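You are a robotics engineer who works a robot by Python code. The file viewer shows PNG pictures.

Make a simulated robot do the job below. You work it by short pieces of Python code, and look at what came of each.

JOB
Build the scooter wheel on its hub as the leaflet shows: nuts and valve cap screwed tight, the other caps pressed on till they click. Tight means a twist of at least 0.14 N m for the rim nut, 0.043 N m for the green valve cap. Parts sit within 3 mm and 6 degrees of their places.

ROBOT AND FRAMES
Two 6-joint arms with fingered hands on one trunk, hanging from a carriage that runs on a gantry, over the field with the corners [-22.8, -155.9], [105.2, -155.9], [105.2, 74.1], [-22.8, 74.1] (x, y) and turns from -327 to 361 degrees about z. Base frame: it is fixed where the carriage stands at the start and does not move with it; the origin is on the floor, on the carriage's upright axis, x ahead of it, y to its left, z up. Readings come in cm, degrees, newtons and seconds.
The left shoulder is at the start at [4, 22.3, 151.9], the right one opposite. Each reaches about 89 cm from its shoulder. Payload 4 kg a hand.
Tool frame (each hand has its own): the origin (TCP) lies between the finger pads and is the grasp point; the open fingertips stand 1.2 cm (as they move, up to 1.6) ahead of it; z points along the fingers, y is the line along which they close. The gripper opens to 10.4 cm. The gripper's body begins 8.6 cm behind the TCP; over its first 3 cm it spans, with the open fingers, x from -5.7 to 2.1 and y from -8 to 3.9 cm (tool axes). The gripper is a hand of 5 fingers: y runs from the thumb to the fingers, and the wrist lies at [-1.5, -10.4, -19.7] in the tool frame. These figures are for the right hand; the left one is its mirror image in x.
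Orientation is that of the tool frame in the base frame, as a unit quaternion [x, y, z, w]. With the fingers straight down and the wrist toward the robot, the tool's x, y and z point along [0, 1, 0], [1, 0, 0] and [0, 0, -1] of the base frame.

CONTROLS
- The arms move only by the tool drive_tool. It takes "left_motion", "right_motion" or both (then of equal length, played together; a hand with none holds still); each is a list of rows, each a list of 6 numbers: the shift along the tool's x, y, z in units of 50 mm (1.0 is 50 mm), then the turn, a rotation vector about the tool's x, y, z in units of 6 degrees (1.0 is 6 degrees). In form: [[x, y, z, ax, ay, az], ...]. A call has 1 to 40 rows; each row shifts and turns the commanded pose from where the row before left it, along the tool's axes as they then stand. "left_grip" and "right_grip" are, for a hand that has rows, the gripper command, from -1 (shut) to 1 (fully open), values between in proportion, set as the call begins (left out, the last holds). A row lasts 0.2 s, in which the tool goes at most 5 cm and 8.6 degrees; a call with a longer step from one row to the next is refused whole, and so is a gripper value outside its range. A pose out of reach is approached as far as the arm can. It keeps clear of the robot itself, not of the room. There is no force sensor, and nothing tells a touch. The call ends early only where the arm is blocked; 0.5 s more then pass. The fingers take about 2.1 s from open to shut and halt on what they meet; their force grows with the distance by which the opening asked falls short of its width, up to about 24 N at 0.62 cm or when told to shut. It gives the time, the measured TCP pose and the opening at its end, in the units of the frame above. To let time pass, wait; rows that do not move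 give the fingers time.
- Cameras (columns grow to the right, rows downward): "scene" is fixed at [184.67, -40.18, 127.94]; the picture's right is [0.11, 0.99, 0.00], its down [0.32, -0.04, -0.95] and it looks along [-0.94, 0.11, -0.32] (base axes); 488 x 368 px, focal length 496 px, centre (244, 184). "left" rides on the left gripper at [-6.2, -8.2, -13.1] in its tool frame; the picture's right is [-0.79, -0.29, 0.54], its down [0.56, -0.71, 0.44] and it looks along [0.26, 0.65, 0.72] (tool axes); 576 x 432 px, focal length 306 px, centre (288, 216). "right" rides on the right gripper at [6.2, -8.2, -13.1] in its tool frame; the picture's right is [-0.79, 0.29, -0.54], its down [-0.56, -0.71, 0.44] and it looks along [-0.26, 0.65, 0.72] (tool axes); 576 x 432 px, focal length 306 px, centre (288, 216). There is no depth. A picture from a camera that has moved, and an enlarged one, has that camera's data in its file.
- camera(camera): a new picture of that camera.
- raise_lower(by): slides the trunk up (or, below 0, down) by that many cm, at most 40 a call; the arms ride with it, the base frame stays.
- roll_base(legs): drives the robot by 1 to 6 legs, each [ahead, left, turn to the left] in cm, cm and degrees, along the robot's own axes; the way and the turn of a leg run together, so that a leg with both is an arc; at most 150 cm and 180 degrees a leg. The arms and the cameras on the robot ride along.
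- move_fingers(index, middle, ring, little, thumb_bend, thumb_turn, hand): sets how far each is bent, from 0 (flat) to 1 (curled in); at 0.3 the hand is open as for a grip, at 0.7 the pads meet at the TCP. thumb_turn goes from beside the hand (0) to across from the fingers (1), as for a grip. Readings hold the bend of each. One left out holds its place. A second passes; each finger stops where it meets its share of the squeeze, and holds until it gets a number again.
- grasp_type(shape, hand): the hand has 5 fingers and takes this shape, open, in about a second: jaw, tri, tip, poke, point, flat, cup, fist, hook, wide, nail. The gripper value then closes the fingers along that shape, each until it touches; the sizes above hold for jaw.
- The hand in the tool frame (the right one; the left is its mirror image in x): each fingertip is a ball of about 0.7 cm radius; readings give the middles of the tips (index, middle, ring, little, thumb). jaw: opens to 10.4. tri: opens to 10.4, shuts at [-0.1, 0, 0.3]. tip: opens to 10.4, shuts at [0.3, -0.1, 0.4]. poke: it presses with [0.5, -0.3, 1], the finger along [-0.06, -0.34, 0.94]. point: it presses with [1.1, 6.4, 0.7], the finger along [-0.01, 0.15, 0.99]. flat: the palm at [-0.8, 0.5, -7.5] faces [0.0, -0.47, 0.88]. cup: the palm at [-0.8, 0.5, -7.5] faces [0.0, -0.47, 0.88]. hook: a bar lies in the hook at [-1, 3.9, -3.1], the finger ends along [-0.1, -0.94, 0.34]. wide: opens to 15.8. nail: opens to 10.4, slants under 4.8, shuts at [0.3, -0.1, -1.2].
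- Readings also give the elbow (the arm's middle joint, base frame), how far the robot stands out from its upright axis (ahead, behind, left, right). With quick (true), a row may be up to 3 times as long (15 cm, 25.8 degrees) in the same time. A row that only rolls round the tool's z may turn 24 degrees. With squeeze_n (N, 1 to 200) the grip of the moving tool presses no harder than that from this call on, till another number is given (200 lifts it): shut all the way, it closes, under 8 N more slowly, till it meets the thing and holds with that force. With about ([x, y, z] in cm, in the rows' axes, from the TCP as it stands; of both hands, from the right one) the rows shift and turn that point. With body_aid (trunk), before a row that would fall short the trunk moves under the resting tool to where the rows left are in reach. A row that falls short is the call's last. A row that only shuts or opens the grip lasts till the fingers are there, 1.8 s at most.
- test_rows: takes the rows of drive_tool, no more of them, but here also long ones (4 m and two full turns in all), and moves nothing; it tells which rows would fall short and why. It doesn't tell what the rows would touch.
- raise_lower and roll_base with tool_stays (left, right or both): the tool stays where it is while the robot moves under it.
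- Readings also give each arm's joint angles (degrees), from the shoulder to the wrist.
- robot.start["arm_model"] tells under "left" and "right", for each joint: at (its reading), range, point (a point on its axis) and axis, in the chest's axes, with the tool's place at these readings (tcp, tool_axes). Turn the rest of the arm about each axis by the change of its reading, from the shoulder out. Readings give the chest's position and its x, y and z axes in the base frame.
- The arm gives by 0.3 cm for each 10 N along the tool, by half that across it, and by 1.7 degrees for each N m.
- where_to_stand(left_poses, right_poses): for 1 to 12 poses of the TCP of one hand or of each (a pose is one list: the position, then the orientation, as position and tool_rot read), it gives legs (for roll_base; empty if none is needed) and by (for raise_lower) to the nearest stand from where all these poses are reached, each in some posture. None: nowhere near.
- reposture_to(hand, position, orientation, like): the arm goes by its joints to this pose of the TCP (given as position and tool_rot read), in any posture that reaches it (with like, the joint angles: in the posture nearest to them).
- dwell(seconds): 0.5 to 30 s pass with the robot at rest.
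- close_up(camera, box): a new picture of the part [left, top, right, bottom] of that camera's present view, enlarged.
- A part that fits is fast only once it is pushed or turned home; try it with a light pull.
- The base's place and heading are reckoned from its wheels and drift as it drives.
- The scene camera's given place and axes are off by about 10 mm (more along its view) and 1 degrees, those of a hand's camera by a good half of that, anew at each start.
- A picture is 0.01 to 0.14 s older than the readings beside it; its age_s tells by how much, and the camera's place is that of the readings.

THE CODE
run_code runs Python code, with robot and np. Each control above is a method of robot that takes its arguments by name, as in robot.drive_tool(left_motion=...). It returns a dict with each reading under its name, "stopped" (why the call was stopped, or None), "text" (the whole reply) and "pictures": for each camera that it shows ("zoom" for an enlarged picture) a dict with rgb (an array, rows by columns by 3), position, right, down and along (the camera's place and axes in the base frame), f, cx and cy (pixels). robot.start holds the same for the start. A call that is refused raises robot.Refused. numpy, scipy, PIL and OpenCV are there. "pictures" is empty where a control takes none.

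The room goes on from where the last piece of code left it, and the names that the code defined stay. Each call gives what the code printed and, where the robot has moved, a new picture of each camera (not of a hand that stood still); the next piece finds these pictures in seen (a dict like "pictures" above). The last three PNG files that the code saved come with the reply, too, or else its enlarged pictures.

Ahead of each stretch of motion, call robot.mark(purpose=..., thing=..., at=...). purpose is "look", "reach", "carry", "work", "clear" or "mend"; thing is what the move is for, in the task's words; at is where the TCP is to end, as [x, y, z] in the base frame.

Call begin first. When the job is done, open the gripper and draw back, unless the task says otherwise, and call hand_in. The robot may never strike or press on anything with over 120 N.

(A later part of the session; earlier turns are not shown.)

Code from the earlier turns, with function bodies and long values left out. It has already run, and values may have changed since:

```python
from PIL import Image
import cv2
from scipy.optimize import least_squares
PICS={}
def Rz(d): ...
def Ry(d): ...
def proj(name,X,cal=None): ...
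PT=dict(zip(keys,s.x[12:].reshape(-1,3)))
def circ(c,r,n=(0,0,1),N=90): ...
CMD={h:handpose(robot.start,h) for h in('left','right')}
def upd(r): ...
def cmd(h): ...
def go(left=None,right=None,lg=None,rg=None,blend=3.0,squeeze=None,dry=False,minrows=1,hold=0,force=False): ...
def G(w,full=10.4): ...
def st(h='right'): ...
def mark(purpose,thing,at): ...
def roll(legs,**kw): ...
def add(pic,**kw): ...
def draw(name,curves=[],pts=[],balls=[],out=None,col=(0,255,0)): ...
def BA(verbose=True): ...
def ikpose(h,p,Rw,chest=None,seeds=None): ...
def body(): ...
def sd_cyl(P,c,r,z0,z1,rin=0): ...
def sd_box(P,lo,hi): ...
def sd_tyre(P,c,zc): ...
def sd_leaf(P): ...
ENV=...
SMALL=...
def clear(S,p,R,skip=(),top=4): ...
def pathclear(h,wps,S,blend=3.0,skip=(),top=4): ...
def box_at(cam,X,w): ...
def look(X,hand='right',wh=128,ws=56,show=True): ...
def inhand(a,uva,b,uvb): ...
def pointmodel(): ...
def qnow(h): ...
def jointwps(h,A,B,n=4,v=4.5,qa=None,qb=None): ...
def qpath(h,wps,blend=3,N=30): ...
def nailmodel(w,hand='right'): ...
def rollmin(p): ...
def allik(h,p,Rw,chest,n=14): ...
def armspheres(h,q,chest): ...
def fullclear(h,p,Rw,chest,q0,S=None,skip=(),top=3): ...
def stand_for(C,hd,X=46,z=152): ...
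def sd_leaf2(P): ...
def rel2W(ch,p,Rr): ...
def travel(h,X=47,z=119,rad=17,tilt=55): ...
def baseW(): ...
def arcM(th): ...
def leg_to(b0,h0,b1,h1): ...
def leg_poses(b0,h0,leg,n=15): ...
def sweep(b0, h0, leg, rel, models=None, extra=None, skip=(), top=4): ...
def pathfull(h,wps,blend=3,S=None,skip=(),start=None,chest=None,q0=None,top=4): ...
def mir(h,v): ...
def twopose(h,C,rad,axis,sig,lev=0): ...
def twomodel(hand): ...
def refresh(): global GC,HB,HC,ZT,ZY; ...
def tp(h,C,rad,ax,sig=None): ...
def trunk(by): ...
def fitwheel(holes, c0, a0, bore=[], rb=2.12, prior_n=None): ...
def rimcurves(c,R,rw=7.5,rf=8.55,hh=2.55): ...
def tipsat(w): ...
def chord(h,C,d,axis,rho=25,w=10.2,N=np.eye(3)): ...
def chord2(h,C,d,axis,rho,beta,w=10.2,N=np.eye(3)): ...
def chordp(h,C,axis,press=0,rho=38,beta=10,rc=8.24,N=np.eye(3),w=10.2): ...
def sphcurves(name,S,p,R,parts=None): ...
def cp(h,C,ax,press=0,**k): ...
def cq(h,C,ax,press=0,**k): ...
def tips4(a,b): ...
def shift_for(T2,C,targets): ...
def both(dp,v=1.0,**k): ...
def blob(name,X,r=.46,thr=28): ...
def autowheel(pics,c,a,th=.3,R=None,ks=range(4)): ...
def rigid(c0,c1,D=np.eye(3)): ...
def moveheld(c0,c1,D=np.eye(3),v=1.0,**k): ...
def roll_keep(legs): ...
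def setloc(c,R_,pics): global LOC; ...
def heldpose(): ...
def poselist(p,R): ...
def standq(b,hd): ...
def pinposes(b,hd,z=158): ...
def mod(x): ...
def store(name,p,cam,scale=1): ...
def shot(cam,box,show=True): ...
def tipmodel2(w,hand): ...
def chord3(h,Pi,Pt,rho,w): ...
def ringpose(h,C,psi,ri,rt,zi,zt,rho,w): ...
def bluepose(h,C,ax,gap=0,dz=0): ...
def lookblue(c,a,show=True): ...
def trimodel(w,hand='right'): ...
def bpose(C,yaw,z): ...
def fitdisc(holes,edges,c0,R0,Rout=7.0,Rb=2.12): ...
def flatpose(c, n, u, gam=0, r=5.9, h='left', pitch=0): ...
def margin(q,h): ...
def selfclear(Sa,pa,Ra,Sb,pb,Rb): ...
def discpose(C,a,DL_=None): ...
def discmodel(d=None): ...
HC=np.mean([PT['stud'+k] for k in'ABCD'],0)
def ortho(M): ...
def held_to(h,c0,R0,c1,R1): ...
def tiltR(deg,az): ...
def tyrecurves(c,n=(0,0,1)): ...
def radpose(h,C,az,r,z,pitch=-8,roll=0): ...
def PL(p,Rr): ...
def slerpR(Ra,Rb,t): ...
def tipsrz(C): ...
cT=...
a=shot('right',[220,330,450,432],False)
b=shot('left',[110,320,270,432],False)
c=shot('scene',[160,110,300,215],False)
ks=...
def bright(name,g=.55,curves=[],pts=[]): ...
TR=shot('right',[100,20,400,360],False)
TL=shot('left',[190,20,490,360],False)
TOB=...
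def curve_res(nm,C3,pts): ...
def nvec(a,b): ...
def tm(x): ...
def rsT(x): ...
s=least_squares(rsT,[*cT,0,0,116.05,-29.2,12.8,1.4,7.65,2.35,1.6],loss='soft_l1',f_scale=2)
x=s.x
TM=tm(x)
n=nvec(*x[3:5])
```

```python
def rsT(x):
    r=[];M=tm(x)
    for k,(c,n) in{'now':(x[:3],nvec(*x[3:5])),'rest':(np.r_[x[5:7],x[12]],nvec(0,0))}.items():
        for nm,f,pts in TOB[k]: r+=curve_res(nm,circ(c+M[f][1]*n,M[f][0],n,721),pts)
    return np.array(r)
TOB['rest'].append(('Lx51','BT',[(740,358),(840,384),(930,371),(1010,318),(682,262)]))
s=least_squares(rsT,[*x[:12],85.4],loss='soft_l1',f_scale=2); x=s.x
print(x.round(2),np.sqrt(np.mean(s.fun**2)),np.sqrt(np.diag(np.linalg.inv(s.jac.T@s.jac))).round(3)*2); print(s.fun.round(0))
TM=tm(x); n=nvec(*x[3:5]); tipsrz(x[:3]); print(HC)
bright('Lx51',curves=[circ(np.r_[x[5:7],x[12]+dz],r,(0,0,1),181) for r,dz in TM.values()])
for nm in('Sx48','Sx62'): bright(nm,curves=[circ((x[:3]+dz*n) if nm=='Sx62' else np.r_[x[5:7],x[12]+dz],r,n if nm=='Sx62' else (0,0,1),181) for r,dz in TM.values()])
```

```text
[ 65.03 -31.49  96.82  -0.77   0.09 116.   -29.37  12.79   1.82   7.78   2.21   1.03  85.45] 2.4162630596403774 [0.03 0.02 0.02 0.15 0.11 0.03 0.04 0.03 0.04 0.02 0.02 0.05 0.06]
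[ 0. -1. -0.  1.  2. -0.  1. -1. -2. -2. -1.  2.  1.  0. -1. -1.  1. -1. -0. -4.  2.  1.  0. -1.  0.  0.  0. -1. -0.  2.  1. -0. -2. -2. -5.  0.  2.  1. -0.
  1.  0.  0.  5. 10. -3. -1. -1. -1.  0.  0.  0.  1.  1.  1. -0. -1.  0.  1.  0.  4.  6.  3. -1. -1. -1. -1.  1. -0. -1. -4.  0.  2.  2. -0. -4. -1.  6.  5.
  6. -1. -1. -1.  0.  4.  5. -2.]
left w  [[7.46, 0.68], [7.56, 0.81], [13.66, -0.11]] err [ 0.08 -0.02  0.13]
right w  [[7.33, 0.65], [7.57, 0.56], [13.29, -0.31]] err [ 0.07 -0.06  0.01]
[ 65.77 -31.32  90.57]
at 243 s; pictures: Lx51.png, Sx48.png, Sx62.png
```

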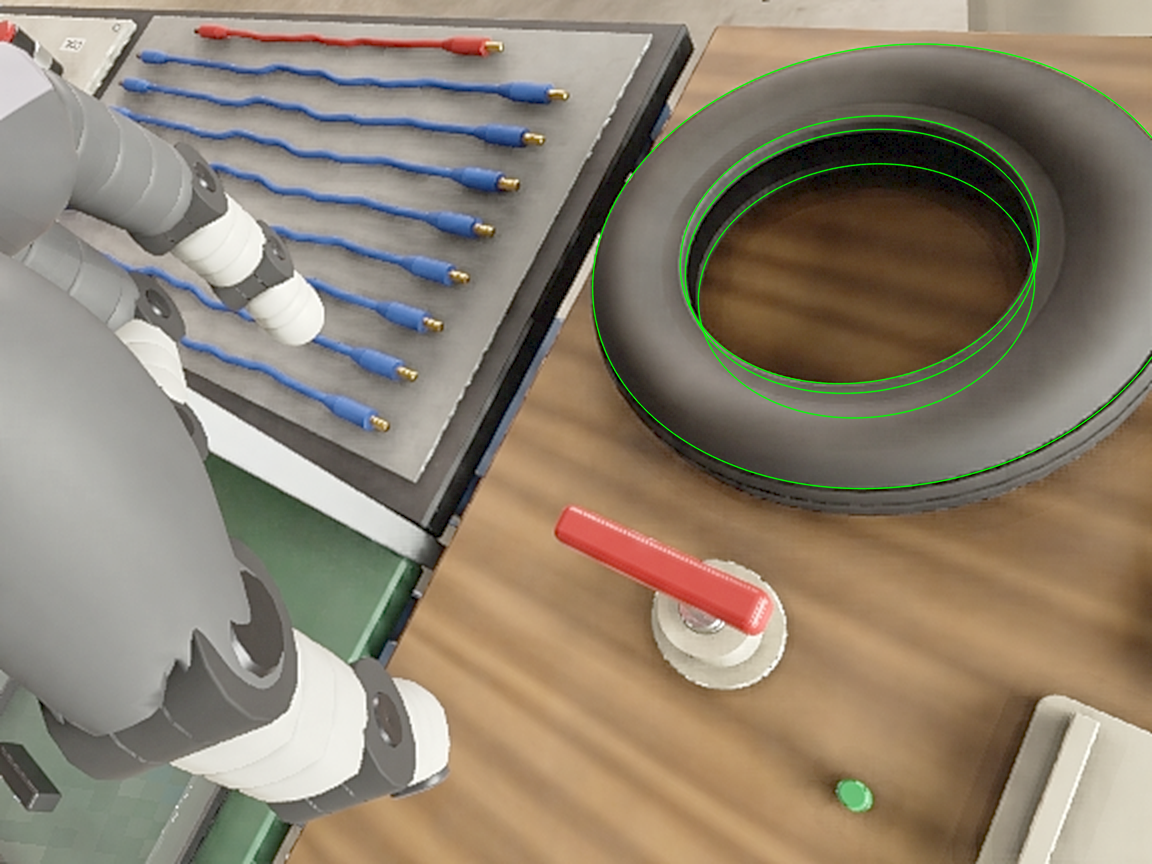

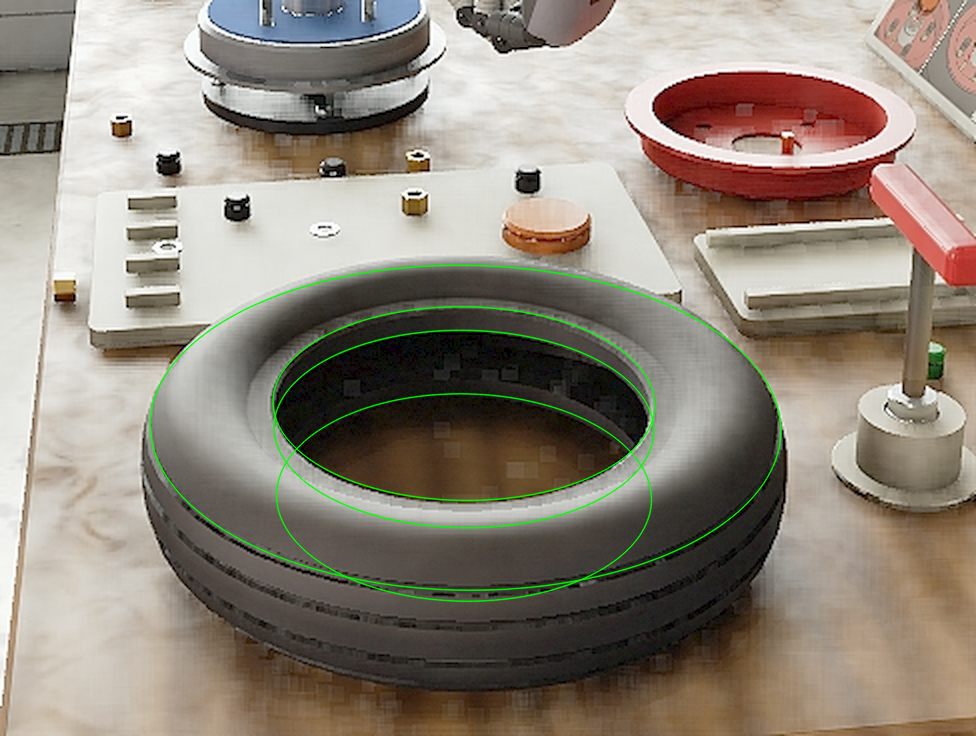

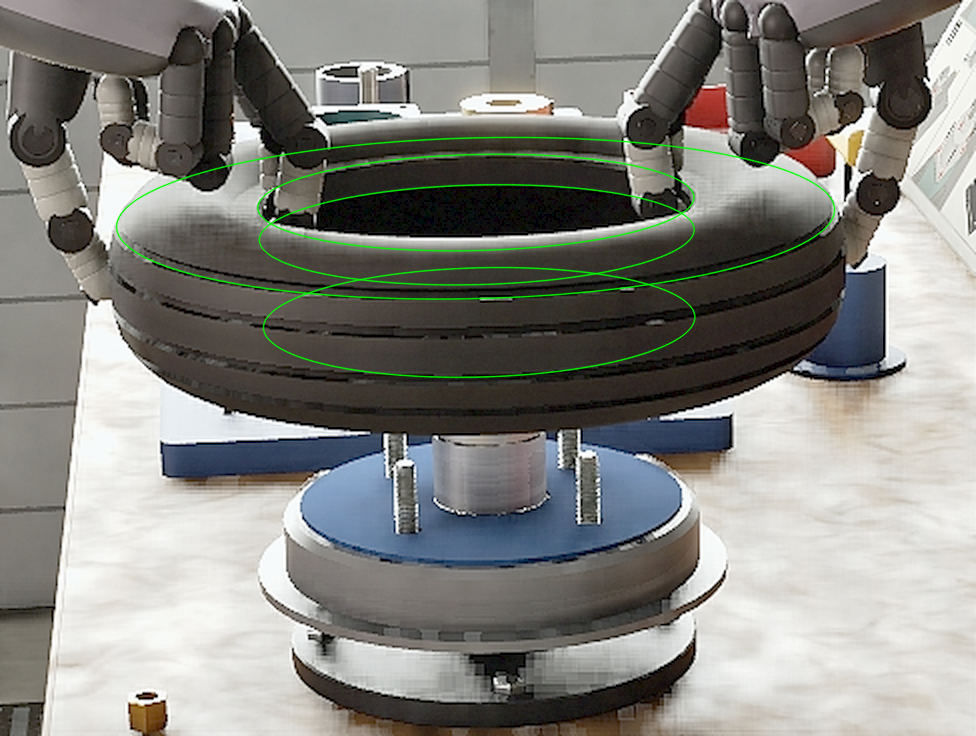

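```python
c0=np.array([65.05,-31.46,96.82]); D=Ry(0.8); 
cA=np.r_[HC[:2],93.0]; cB=np.r_[HC[:2],91.0]; cC=np.r_[HC[:2],88.4]
WW={h:[(*rigid(c0,c,D)[h],v) for c,v in((cA,1.6),(cB,1.2),(cC,.6))] for h in('left','right')}
for h in WW: pathfull(h,WW[h],1.5,trimodel(4.3,h),skip=('tyre',))
go(left=WW['left'],right=WW['right'],blend=1.5)
tipsrz(cC)
a=shot('scene',[160,130,300,235],False); b=shot('right',[100,20,400,360],False); c=shot('left',[190,20,490,360],False)
for nm in(a,b,c): bright(nm,curves=[circ(cC+[0,0,dz],r,(0,0,1),181) for r,dz in TM.values()])
```

```text
left rows 9 ikerr 0 qmin [-11.  -2.  84.  43. -79. -85.] qmax [ -5.  -0. 104.  48. -69. -75.] [(0.52, 'index', 'grey'), (0.52, 'middle', 'grey'), (0.63, 'index', 'blue'), (1.29, 'middle', 'blue')]
right rows 9 ikerr 0 qmin [  11.   -8.   51.   39.  -98. -109.] qmax [ 20.  -6.  79.  40. -83. -97.] [(0.33, 'index', 'blue'), (0.33, 'middle', 'blue'), (0.42, 'middle', 'grey'), (3.82, 'index', 'studs')]
left w  [[7.5, 0.62], [7.6, 0.74], [13.72, -0.17]] err [0.11 0.06 0.08]
right w  [[7.42, 0.7], [7.63, 0.57], [13.37, -0.29]] err [-0.02 -0.1   0.04]
at 245 s; pictures: scene, right, left, Sx65.png, Rx66.png, Lx67.png
```

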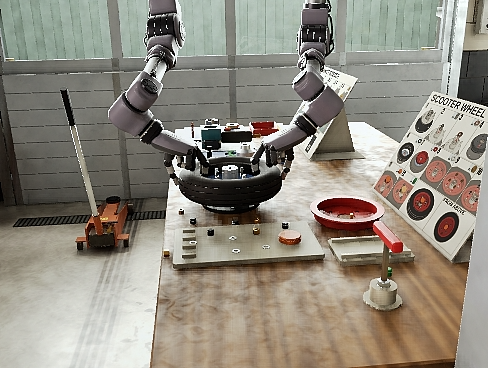

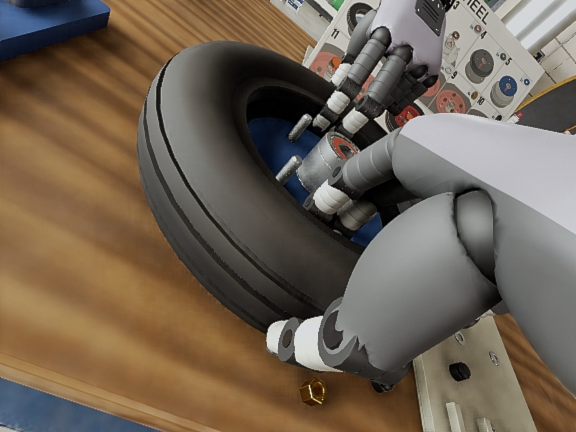

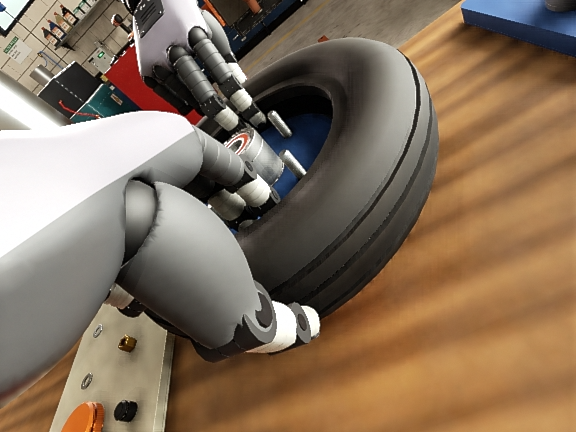

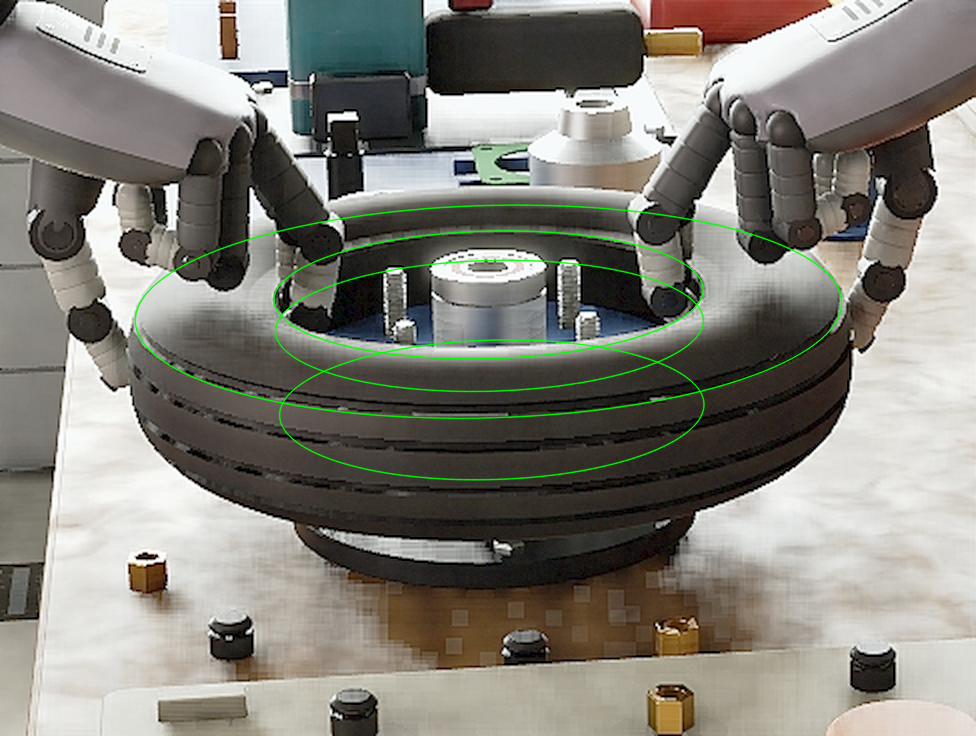

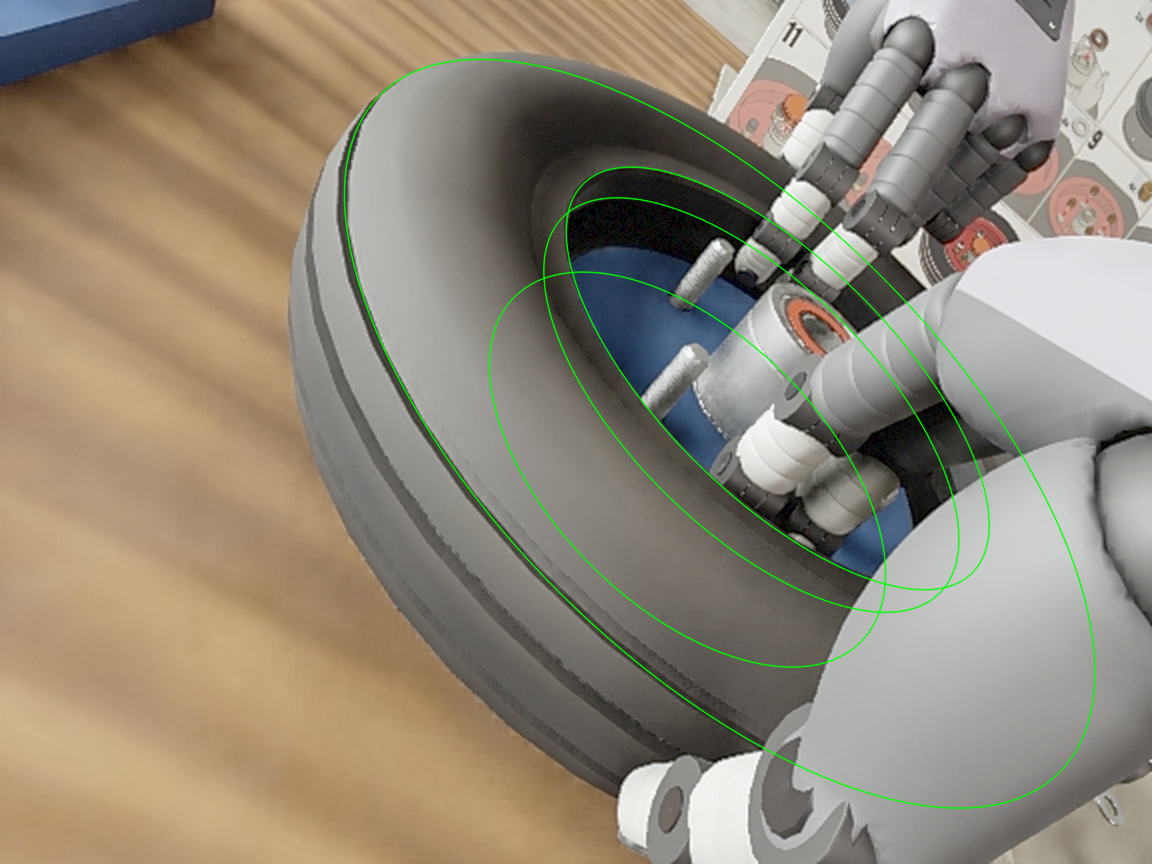

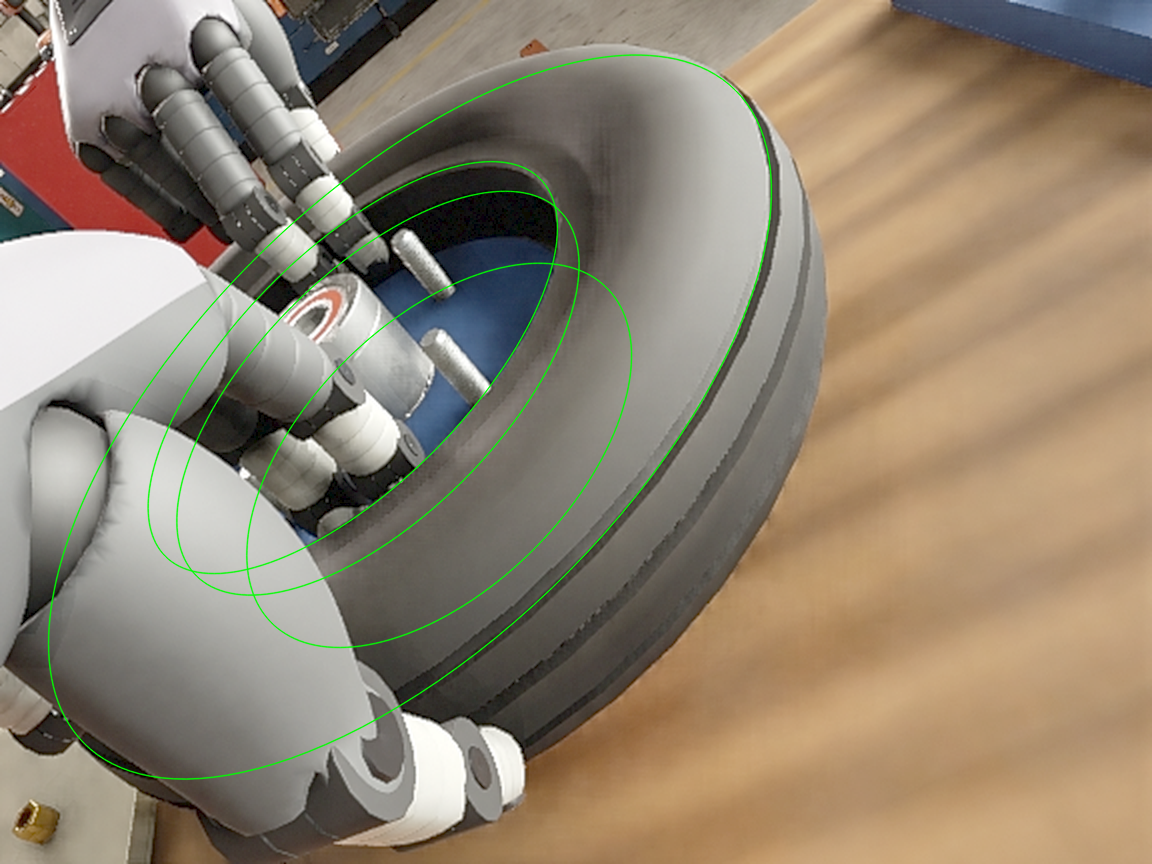

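```python
TS=np.r_[HC[:2],87.85]
def sd_tyre(P,c=TS):
    r=np.hypot(P[:,0]-c[0],P[:,1]-c[1]); z=np.abs(P[:,2]-c[2])
    a=np.hypot(np.maximum(np.abs(r-10.85)-0.1,0),np.maximum(z-1.2,0))-2.25
    b=np.hypot(np.maximum(np.abs(r-8.75)-1.0,0),np.maximum(z-2.21,0))
    return np.minimum(a,b)
ENV['tyre']=sd_tyre
RC=np.array([79.62,-5.01,82.0])
res=[]
for X in(42,45,48):
  for cz in(154.8,151):
    for pitch in(-5,-8):
      row=[]
      for h,az in(('left',90),('right',-90)):
        for z in(84.1,96.5):
            p,Rr=radpose(h,[X,0],az,7.7,z,pitch)
            e,q=ikpose(h,p,Rr,(0,0,cz,0),seeds=[[20,10,60,60,-60,-60]]); row.append((e,round(margin(q,h)),q.astype(int).tolist()))
      print(X,cz,pitch,row[2:])
for hd in(25,30,35,40):
    X=46; ch=stand_for(RC,hd,X,154.8); p,Rr=radpose('left',RC,hd+90,7.7,84.1,-6)
    print(hd,ch[0].round(1),fullclear('left',p,Rr,ch,[20,-5,60,45,-70,-100],trimodel(3.5,'left'),('red','table'),4))
```

```text
42 154.8 -5 [(0.0, 11, [21, -7, 41, 40, -66, -105]), (0.0, -2, [9, -10, 83, 32, -90, -88])]
42 154.8 -8 [(0.0, 16, [23, -5, 38, 45, -67, -109]), (0.0, 4, [9, -8, 82, 37, -90, -88])]
42 151 -5 [(0.0, 4, [15, -8, 59, 36, -75, -98]), (0.0, -4, [8, -11, 90, 31, -97, -84])]
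42 151 -8 [(0.0, 10, [15, -6, 57, 40, -76, -100]), (0.0, 2, [8, -9, 90, 36, -96, -84])]
45 154.8 -5 [(np.float64(0.44), 2, [32, -6, 24, 43, -60, -110]), (0.0, 2, [15, -9, 75, 33, -89, -88])]
45 154.8 -8 [(np.float64(1.19), -2, [33, -5, 20, 47, -61, -114]), (0.0, 8, [15, -7, 75, 38, -88, -89])]
45 151 -5 [(0.0, 12, [22, -7, 48, 37, -72, -100]), (0.0, -2, [14, -10, 84, 32, -95, -84])]
45 151 -8 [(0.0, 16, [23, -6, 46, 42, -72, -102]), (0.0, 4, [14, -8, 83, 37, -94, -84])]
48 154.8 -5 [(np.float64(2.5), -10, [40, -6, 12, 44, -57, -112]), (0.0, 7, [20, -8, 67, 34, -86, -89])]
48 154.8 -8 [(np.float64(2.81), -10, [39, -5, 12, 48, -58, -115]), (0.0, 11, [21, -7, 66, 39, -86, -90])]
48 151 -5 [(0.0, 8, [33, -6, 30, 41, -66, -105]), (0.0, 3, [19, -9, 76, 33, -92, -85])]
48 151 -8 [(np.float64(0.02), -4, [38, -5, 18, 47, -64, -111]), (0.0, 6, [19, -8, 76, 38, -92, -85])]
25 [ 37.9 -24.5 154.8] (array([  29.24,   -5.83,   30.  ,   41.91,  -63.42, -107.35]), np.float64(1.1601186346337573), [(-5.66, 'wrist', 'leaflet'), (-0.91, 'forearm', 'leaflet'), (2.03, 'thumb', 'leaflet'), (3.64, 'palm', 'leaflet')])
30 [ 39.8 -28.  154.8] (array([  29.24,   -5.83,   30.  ,   41.91,  -63.42, -107.35]), np.float64(1.160118634633649), [(-4.88, 'wrist', 'leaflet'), (-0.22, 'forearm', 'leaflet'), (2.43, 'thumb', 'leaflet'), (3.88, 'palm', 'leaflet')])
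35 [ 41.9 -31.4 154.8] (array([  29.24,   -5.83,   30.  ,   41.91,  -63.42, -107.35]), np.float64(1.1601186346337364), [(-3.96, 'wrist', 'leaflet'), (0.6, 'forearm', 'leaflet'), (2.9, 'thumb', 'leaflet'), (4.21, 'palm', 'leaflet')])
40 [ 44.4 -34.6 154.8] (array([  29.24,   -5.83,   30.  ,   41.91,  -63.42, -107.35]), np.float64(1.160118634633664), [(-2.89, 'wrist', 'leaflet'), (1.52, 'forearm', 'leaflet'), (3.4, 'thumb', 'leaflet'), (4.62, 'palm', 'leaflet')])
at 245 s; pictures: none, as the robot has not moved
```

```python
for az in(125,135,145,155,165):
  for pitch in(-3,-8):
    o=[]
    for rl in(-15,0,15):
        p,Rr=radpose('left',RC,az,7.7,84.1,pitch,rl)
        o.append(([c for c in clear(trimodel(3.5,'left'),p,Rr,('red','table'),2)],(p+Rr@[1.5,-10.4,-19.7]).round(0)))
    print(az,pitch,o)
```

```text
125 -3 [([(-0.85, 'wrist', 'leaflet'), (3.0, 'thumb', 'leaflet')], array([ 66.,   9., 103.])), ([(-2.96, 'wrist', 'leaflet'), (2.99, 'thumb', 'leaflet')], array([ 70.,  12., 104.])), ([(-5.52, 'wrist', 'leaflet'), (2.64, 'palm', 'leaflet')], array([ 74.,  14., 103.]))]
125 -8 [([(-2.49, 'wrist', 'leaflet'), (2.9, 'thumb', 'leaflet')], array([ 65.,  10., 102.])), ([(-4.62, 'wrist', 'leaflet'), (2.8, 'thumb', 'leaflet')], array([ 69.,  13., 103.])), ([(-7.12, 'wrist', 'leaflet'), (1.74, 'palm', 'leaflet')], array([ 73.,  16., 101.]))]
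135 -3 [([(1.85, 'wrist', 'leaflet'), (4.01, 'thumb', 'leaflet')], array([ 63.,   6., 103.])), ([(-0.77, 'wrist', 'leaflet'), (3.99, 'thumb', 'leaflet')], array([ 67.,  10., 104.])), ([(-4.25, 'wrist', 'leaflet'), (3.1, 'palm', 'leaflet')], array([ 71.,  13., 103.]))]
135 -8 [([(0.33, 'wrist', 'leaflet'), (3.91, 'thumb', 'leaflet')], array([ 62.,   7., 102.])), ([(-2.3, 'wrist', 'leaflet'), (3.89, 'thumb', 'leaflet')], array([ 66.,  11., 103.])), ([(-5.65, 'wrist', 'leaflet'), (2.29, 'palm', 'leaflet')], array([ 70.,  14., 101.]))]
145 -3 [([(4.94, 'wrist', 'leaflet'), (5.27, 'thumb', 'leaflet')], array([ 62.,   3., 103.])), ([(1.4, 'wrist', 'leaflet'), (5.25, 'thumb', 'leaflet')], array([ 65.,   7., 104.])), ([(-2.61, 'wrist', 'leaflet'), (3.92, 'palm', 'leaflet')], array([ 68.,  11., 103.]))]
145 -8 [([(3.58, 'wrist', 'leaflet'), (5.28, 'thumb', 'leaflet')], array([ 60.,   4., 102.])), ([(0.06, 'wrist', 'leaflet'), (5.17, 'curl', 'leaflet')], array([ 63.,   8., 103.])), ([(-3.86, 'wrist', 'leaflet'), (3.22, 'palm', 'leaflet')], array([ 67.,  12., 101.]))]
155 -3 [([(6.82, 'thumb', 'leaflet'), (7.7, 'curl', 'leaflet')], array([ 61.,  -0., 103.])), ([(3.92, 'wrist', 'leaflet'), (6.03, 'curl', 'leaflet')], array([ 63.,   4., 104.])), ([(-0.45, 'wrist', 'leaflet'), (4.47, 'curl', 'leaflet')], array([ 65.,   9., 103.]))]
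155 -8 [([(6.8, 'wrist', 'leaflet'), (6.82, 'thumb', 'leaflet')], array([ 59.,   0., 102.])), ([(2.77, 'wrist', 'leaflet'), (5.86, 'curl', 'leaflet')], array([ 61.,   5., 103.])), ([(-1.53, 'wrist', 'leaflet'), (4.36, 'curl', 'leaflet')], array([ 64.,  10., 101.]))]
165 -3 [([(8.44, 'cam', 'tyre'), (8.51, 'thumb', 'leaflet')], array([ 60.,  -4., 103.])), ([(6.79, 'wrist', 'leaflet'), (6.87, 'curl', 'leaflet')], array([ 62.,   1., 104.])), ([(2.18, 'wrist', 'leaflet'), (5.24, 'curl', 'leaflet')], array([ 63.,   6., 103.]))]
165 -8 [([(8.43, 'cam', 'tyre'), (8.49, 'curl', 'leaflet')], array([ 59.,  -3., 102.])), ([(5.85, 'wrist', 'leaflet'), (6.76, 'curl', 'leaflet')], array([ 60.,   2., 103.])), ([(1.28, 'wrist', 'leaflet'), (5.17, 'curl', 'leaflet')], array([ 61.,   7., 101.]))]
at 245 s; pictures: none, as the robot has not moved
```

```python
SMALL['valve']=(np.array([85.3,-5.65]),.4,85.5)
RZ=84.1; RP=-7.5; RAZ={'left':151,'right':-34}; RROLL={'left':-4,'right':-4}
def redpose(h,z,C=RC,daz=0,r=7.7): return radpose(h,C,RAZ[h]+daz,r,z,RP,RROLL[h])
for h in RAZ:
    p,Rr=redpose(h,RZ); T=np.array([[0.72,1.45,0.33],[-1.0,1.34,0.47],[0.02,-1.48,0.23]])*[1 if h=='right' else -1,1,1]; W=p+T@Rr.T-RC
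    print(h,np.c_[np.hypot(W[:,0],W[:,1]),W[:,2]+82,np.degrees(np.arctan2(W[:,1],W[:,0]))].round(2).tolist(),clear(trimodel(3.5,h),p,Rr,('table',),6))
print(selfclear(trimodel(3.5,'left'),*redpose('left',RZ),trimodel(3.5,'right'),*redpose('right',RZ)))
for hd in(50,54,58):
  for X in(40.5,42):
    ch=stand_for(RC,hd,X,154.8); o=[]
    for h in RAZ:
        for z in(RZ,95.3):
            q,e,cl=fullclear(h,*redpose(h,z),ch,[20,-5,60,45,-70,-100],trimodel(3.5,h),('red','table','valve'),1); o.append((round(e,2),round(margin(q,h)),q.round().astype(int).tolist()[:3],cl[0][0]))
    print(hd,X,ch[0][:2].round(1),o)
```

```text
left [[6.3, 84.26, 157.56], [6.44, 84.23, 142.02], [9.18, 84.02, 151.18]] [(-1.2, 'index', 'red'), (-1.06, 'middle', 'red'), (0.99, 'thumb', 'red'), (2.65, 'curl', 'red'), (2.84, 'wrist', 'leaflet'), (5.99, 'curl', 'leaflet')]
right [[6.3, 84.26, -40.56], [6.44, 84.23, -25.02], [9.18, 84.02, -34.18]] [(-1.2, 'index', 'red'), (-1.06, 'middle', 'red'), (0.42, 'middle', 'valve'), (0.93, 'thumb', 'red'), (2.37, 'curl', 'valve'), (2.39, 'index', 'valve')]
7.07350692450774
50 40.5 [ 53.6 -36. ] [(0.0, 8, [6, -7, 63], 2.84), (0.0, -3, [-2, -10, 93], 8.23), (0.0, 13, [20, -6, 42], 3.44), (0.0, 3, [8, -8, 81], 11.82)]
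50 42 [ 52.6 -37.2] [(0.0, 8, [9, -7, 59], 2.84), (0.0, -2, [0, -10, 90], 8.23), (0.0, 12, [25, -6, 34], 3.44), (0.0, 4, [11, -8, 78], 11.82)]
54 40.5 [ 55.8 -37.8] [(0.0, 9, [9, -6, 59], 2.84), (0.0, -1, [0, -10, 90], 8.23), (0.0, 11, [16, -6, 49], 3.44), (0.0, 3, [6, -9, 84], 11.82)]
54 42 [ 54.9 -39. ] [(0.0, 10, [12, -6, 55], 2.84), (0.0, 1, [3, -9, 88], 8.23), (0.0, 14, [20, -6, 42], 3.44), (0.0, 4, [8, -8, 81], 11.82)]
58 40.5 [ 58.2 -39.4] [(0.0, 10, [12, -6, 55], 2.84), (0.0, 1, [3, -9, 88], 8.23), (0.0, 10, [13, -6, 54], 3.44), (0.0, 1, [3, -9, 87], 11.82)]
58 42 [ 57.4 -40.6] [(0.0, 11, [15, -6, 50], 2.84), (0.0, 2, [5, -9, 85], 8.23), (0.0, 11, [16, -6, 49], 3.44), (0.0, 3, [6, -9, 84], 11.82)]
at 245 s; pictures: none, as the robot has not moved
```

```python
RAZ={'left':149,'right':-37}
both([0,0,-.2],.3)
mark('clear','tyre',cmd('right')[0]+[0,0,6.8])
r=upd(robot.drive_tool(left_motion=[[0]*6],right_motion=[[0]*6],left_grip=G(6.8),right_grip=G(6.8)))
st('left');st('right')
for h in('left','right'): pathfull(h,[(cmd(h)[0]+[0,0,6.8],cmd(h)[1],3)],S=trimodel(6.8,h))
both([0,0,6.8],3)
a=shot('scene',[160,130,300,235],False); b=shot('right',[120,80,440,400],False); c=shot('left',[150,80,470,400],False)
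for nm in(a,b,c): bright(nm,curves=[circ(TS+[0,0,dz],r,(0,0,1),181) for r,dz in list(TM.values())[:3]])
```

```text
left t 247.4 pos [ 65.25 -20.76  88.73] err [ 0.07 -0.09 -0.01] roterr [ 0.68 -0.14 -0.14] w 6.89 bend [0.43, 0.44, 0.95, 0.96, 0.44, 0.99] 
  tips [[-0.95, 4.11, 0.43], [1.06, 4.11, 0.32], [2.58, -0.68, -5.49], [4.26, -0.95, -6.2], [-0.05, -4.21, 0.3]] q [-5.1, -0.7, 0.0, 83.4, 46.6, -68.7, -85.0]
right t 247.4 pos [ 65.03 -41.51  88.86] err [-0.18 -0.06  0.12] roterr [-0.44  0.05  0.44] w 6.67 bend [0.44, 0.44, 0.95, 0.96, 0.45, 0.99] 
  tips [[0.91, 4.04, 0.38], [-1.03, 4.23, 0.31], [-2.57, -0.7, -5.62], [-4.26, -0.88, -6.2], [-0.01, -4.23, 0.27]] q [20.3, -6.5, 0.0, 50.2, 39.8, -83.0, -109.0]
left rows 4 ikerr 0 qmin [ -9.  -1.  83.  45. -77. -85.] qmax [ -5.  -0.  99.  48. -69. -76.] [(0.28, 'middle', 'tyre'), (0.32, 'curl', 'tyre'), (0.32, 'index', 'tyre'), (0.72, 'thumb', 'tyre')]
right rows 4 ikerr 0 qmin [  14.   -8.   50.   39.  -95. -109.] qmax [ 20.  -6.  73.  40. -83. -99.] [(0.21, 'thumb', 'tyre'), (0.28, 'curl', 'tyre'), (0.32, 'middle', 'blue'), (0.79, 'middle', 'tyre')]
at 249 s; pictures: scene, right, left, Sx68.png, Rx69.png, Lx70.png
```

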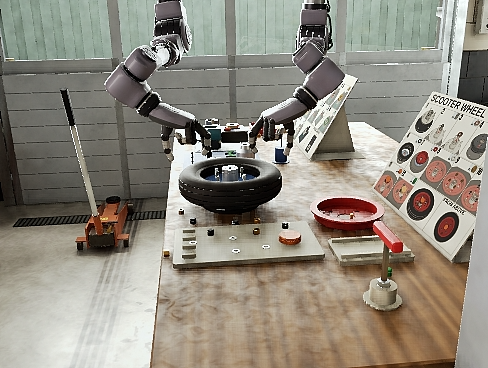

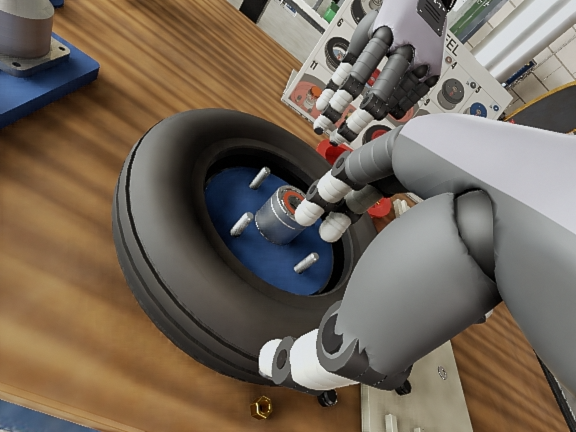

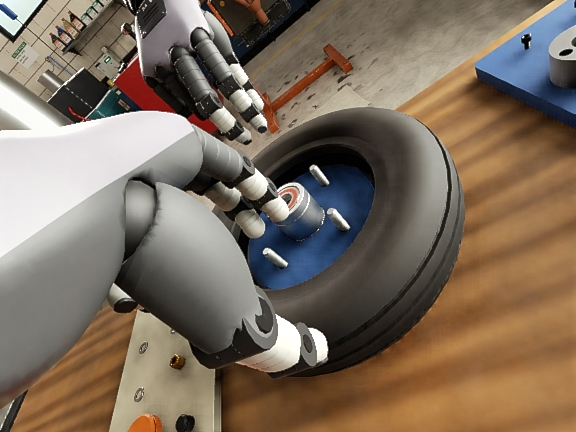

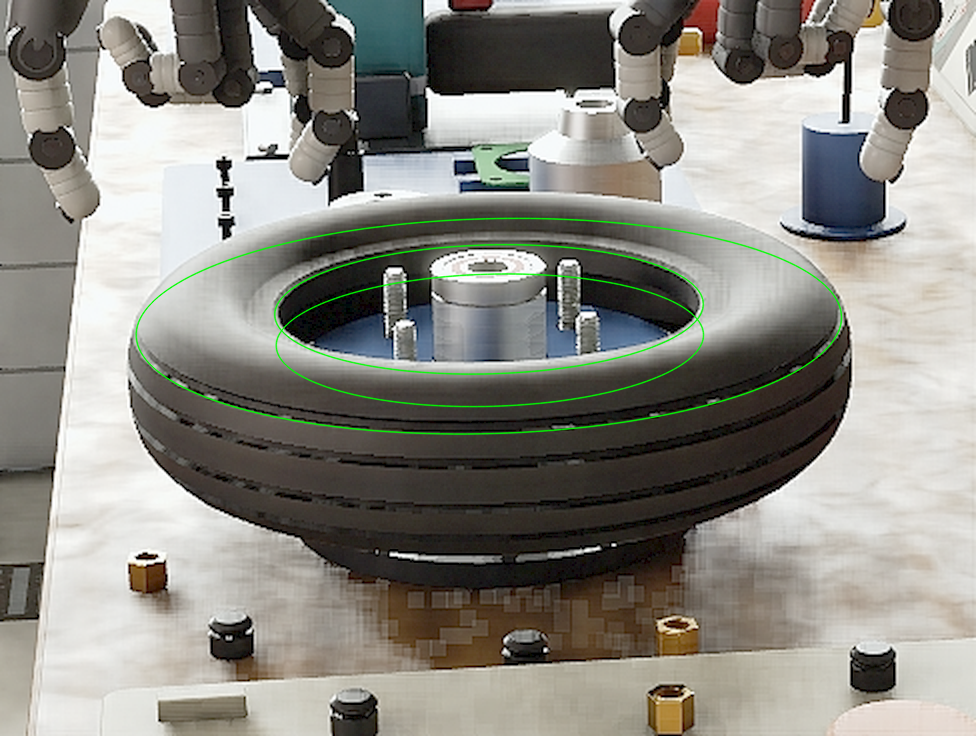

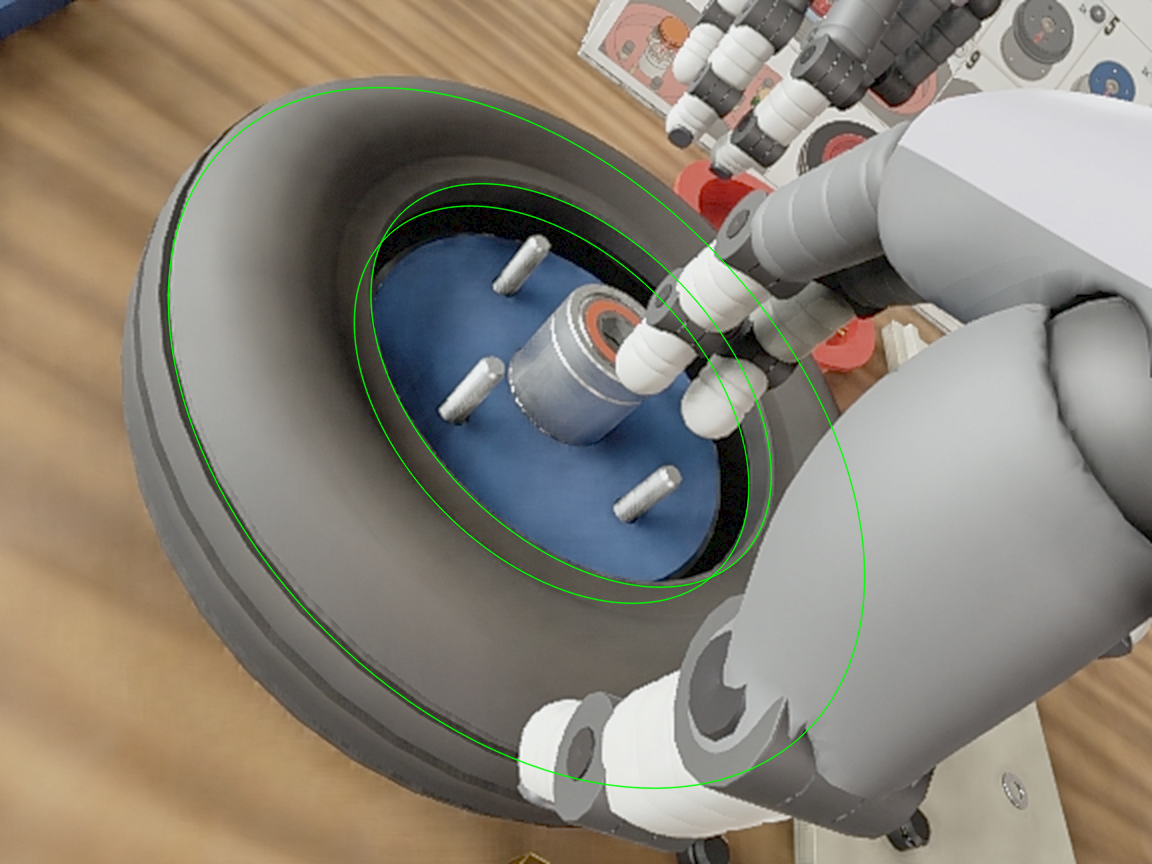

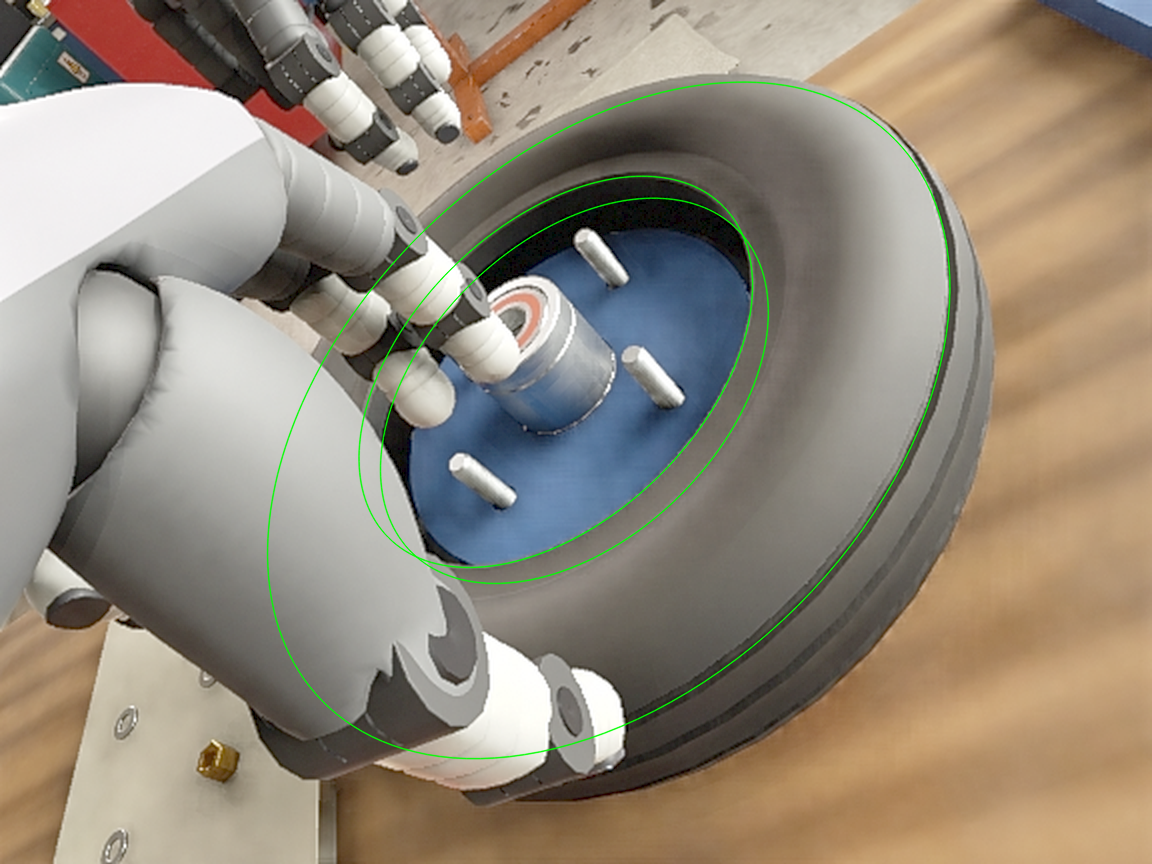

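```python
TS[2]=87.95
b0,h0=baseW(); C0=Rz(h0); hP=55; bP=stand_for(RC,hP,41.8,b0[2])[0]; leg=leg_to(b0,h0,bP,hP); print(bP,leg)
rel={h:(C0.T@(cmd(h)[0]-b0),C0.T@cmd(h)[1],qnow(h)) for h in CMD}
sw=sweep(b0,h0,leg,rel,{h:trimodel(6.8,h) for h in rel},top=5); print(sw)
print([p[0][:2].round(0).tolist() for p in leg_poses(b0,h0,leg,8)])
if sw[0][0]>1.5:
    mark('reach','red rim',redpose('right',RZ)[0])
    roll([leg]); print(baseW()); st('left'); st('right')
```

```text
[ 55.64 -39.25 154.82] [22.32, -26.07, 70.52]
[(2.58, 'right', 'thumb', 'tyre'), (3.55, 'left', 'thumb', 'tyre'), (3.71, 'right', 'middle', 'tyre'), (3.72, 'left', 'middle', 'tyre'), (3.74, 'right', 'index', 'tyre')]
[[28.0, -23.0], [30.0, -28.0], [33.0, -31.0], [37.0, -34.0], [41.0, -37.0], [46.0, -38.0], [51.0, -39.0], [56.0, -39.0]]
base [55.66, -39.79, 54.9] chest [55.75, -39.92, 154.86]
(array([ 55.76, -39.75, 154.87]), np.float64(54.94771856396025))
left t 252.6 pos [65.95 -3.62 95.51] err [0. 0. 0.] roterr [0. 0. 0.] w 6.89 bend [0.43, 0.44, 0.95, 0.96, 0.44, 0.99] 
  tips [[-0.95, 4.11, 0.43], [1.06, 4.11, 0.32], [2.58, -0.68, -5.49], [4.26, -0.95, -6.2], [-0.05, -4.21, 0.3]] q [-9.0, -1.6, 0.0, 99.8, 43.1, -77.6, -75.9]
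right t 252.6 pos [ 85.42 -10.57  95.62] err [0. 0. 0.] roterr [0. 0. 0.] w 6.67 bend [0.44, 0.44, 0.95, 0.96, 0.45, 0.99] 
  tips [[0.91, 4.04, 0.38], [-1.03, 4.23, 0.31], [-2.57, -0.7, -5.62], [-4.26, -0.88, -6.2], [-0.01, -4.23, 0.27]] q [13.6, -7.8, 0.0, 73.2, 38.2, -95.8, -98.8]
at 253 s; pictures: scene, right, left
```

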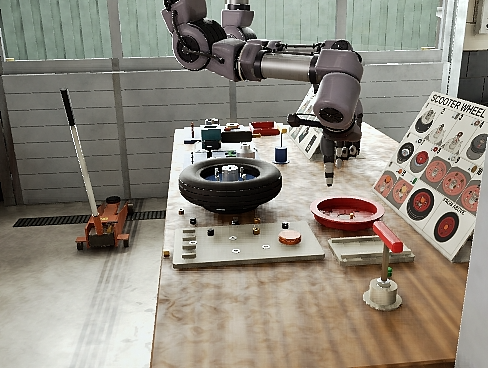

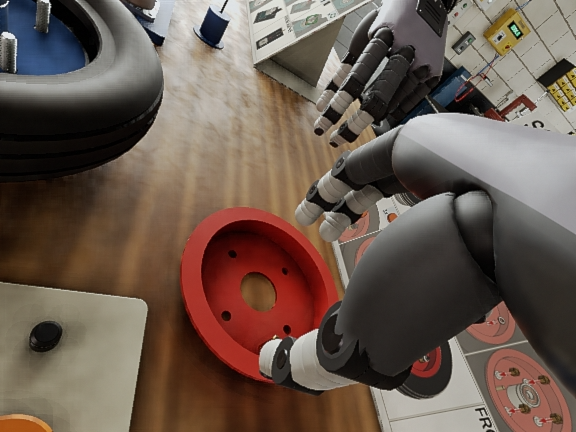

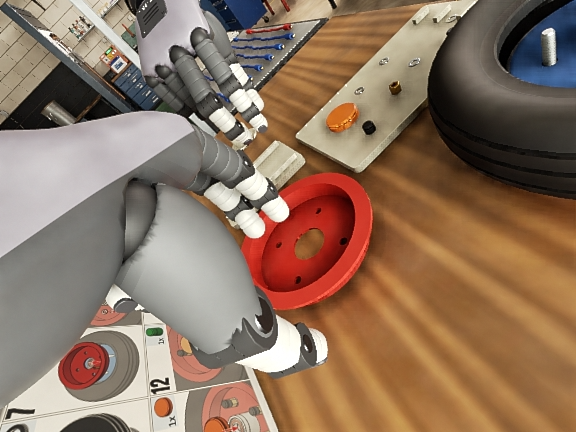

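```python
a=shot('right',[140,195,390,385],False); b=shot('left',[210,160,410,315],False); c=shot('left',[310,10,576,190],False)
def redcurves(c,a0,n=(0,0,1),Rm=None):
    # c: centre of the floor's underside
    Rm=np.eye(3) if Rm is None else Rm; n=Rm[:,2]
    L=[circ(c+n*dz,r,n,181) for r,dz in((8.55,2.6),(6.95,2.6),(2.15,.3))]
    L+=[circ(c+Rm@np.r_[4.6*Rz(a0+90*k)[:2,0],.3],.47,n,37) for k in range(4)]
    return L
for nm in(a,b): bright(nm,.7,redcurves(RC,38.9))
draw(c,pts=[PT[k] for k in ks+['studA','studB']]); print(a,b,c)
```

```text
Rx71 Lx72 Lx73
at 253 s; pictures: Rx71.png, Lx72.png, Lx73.png
```

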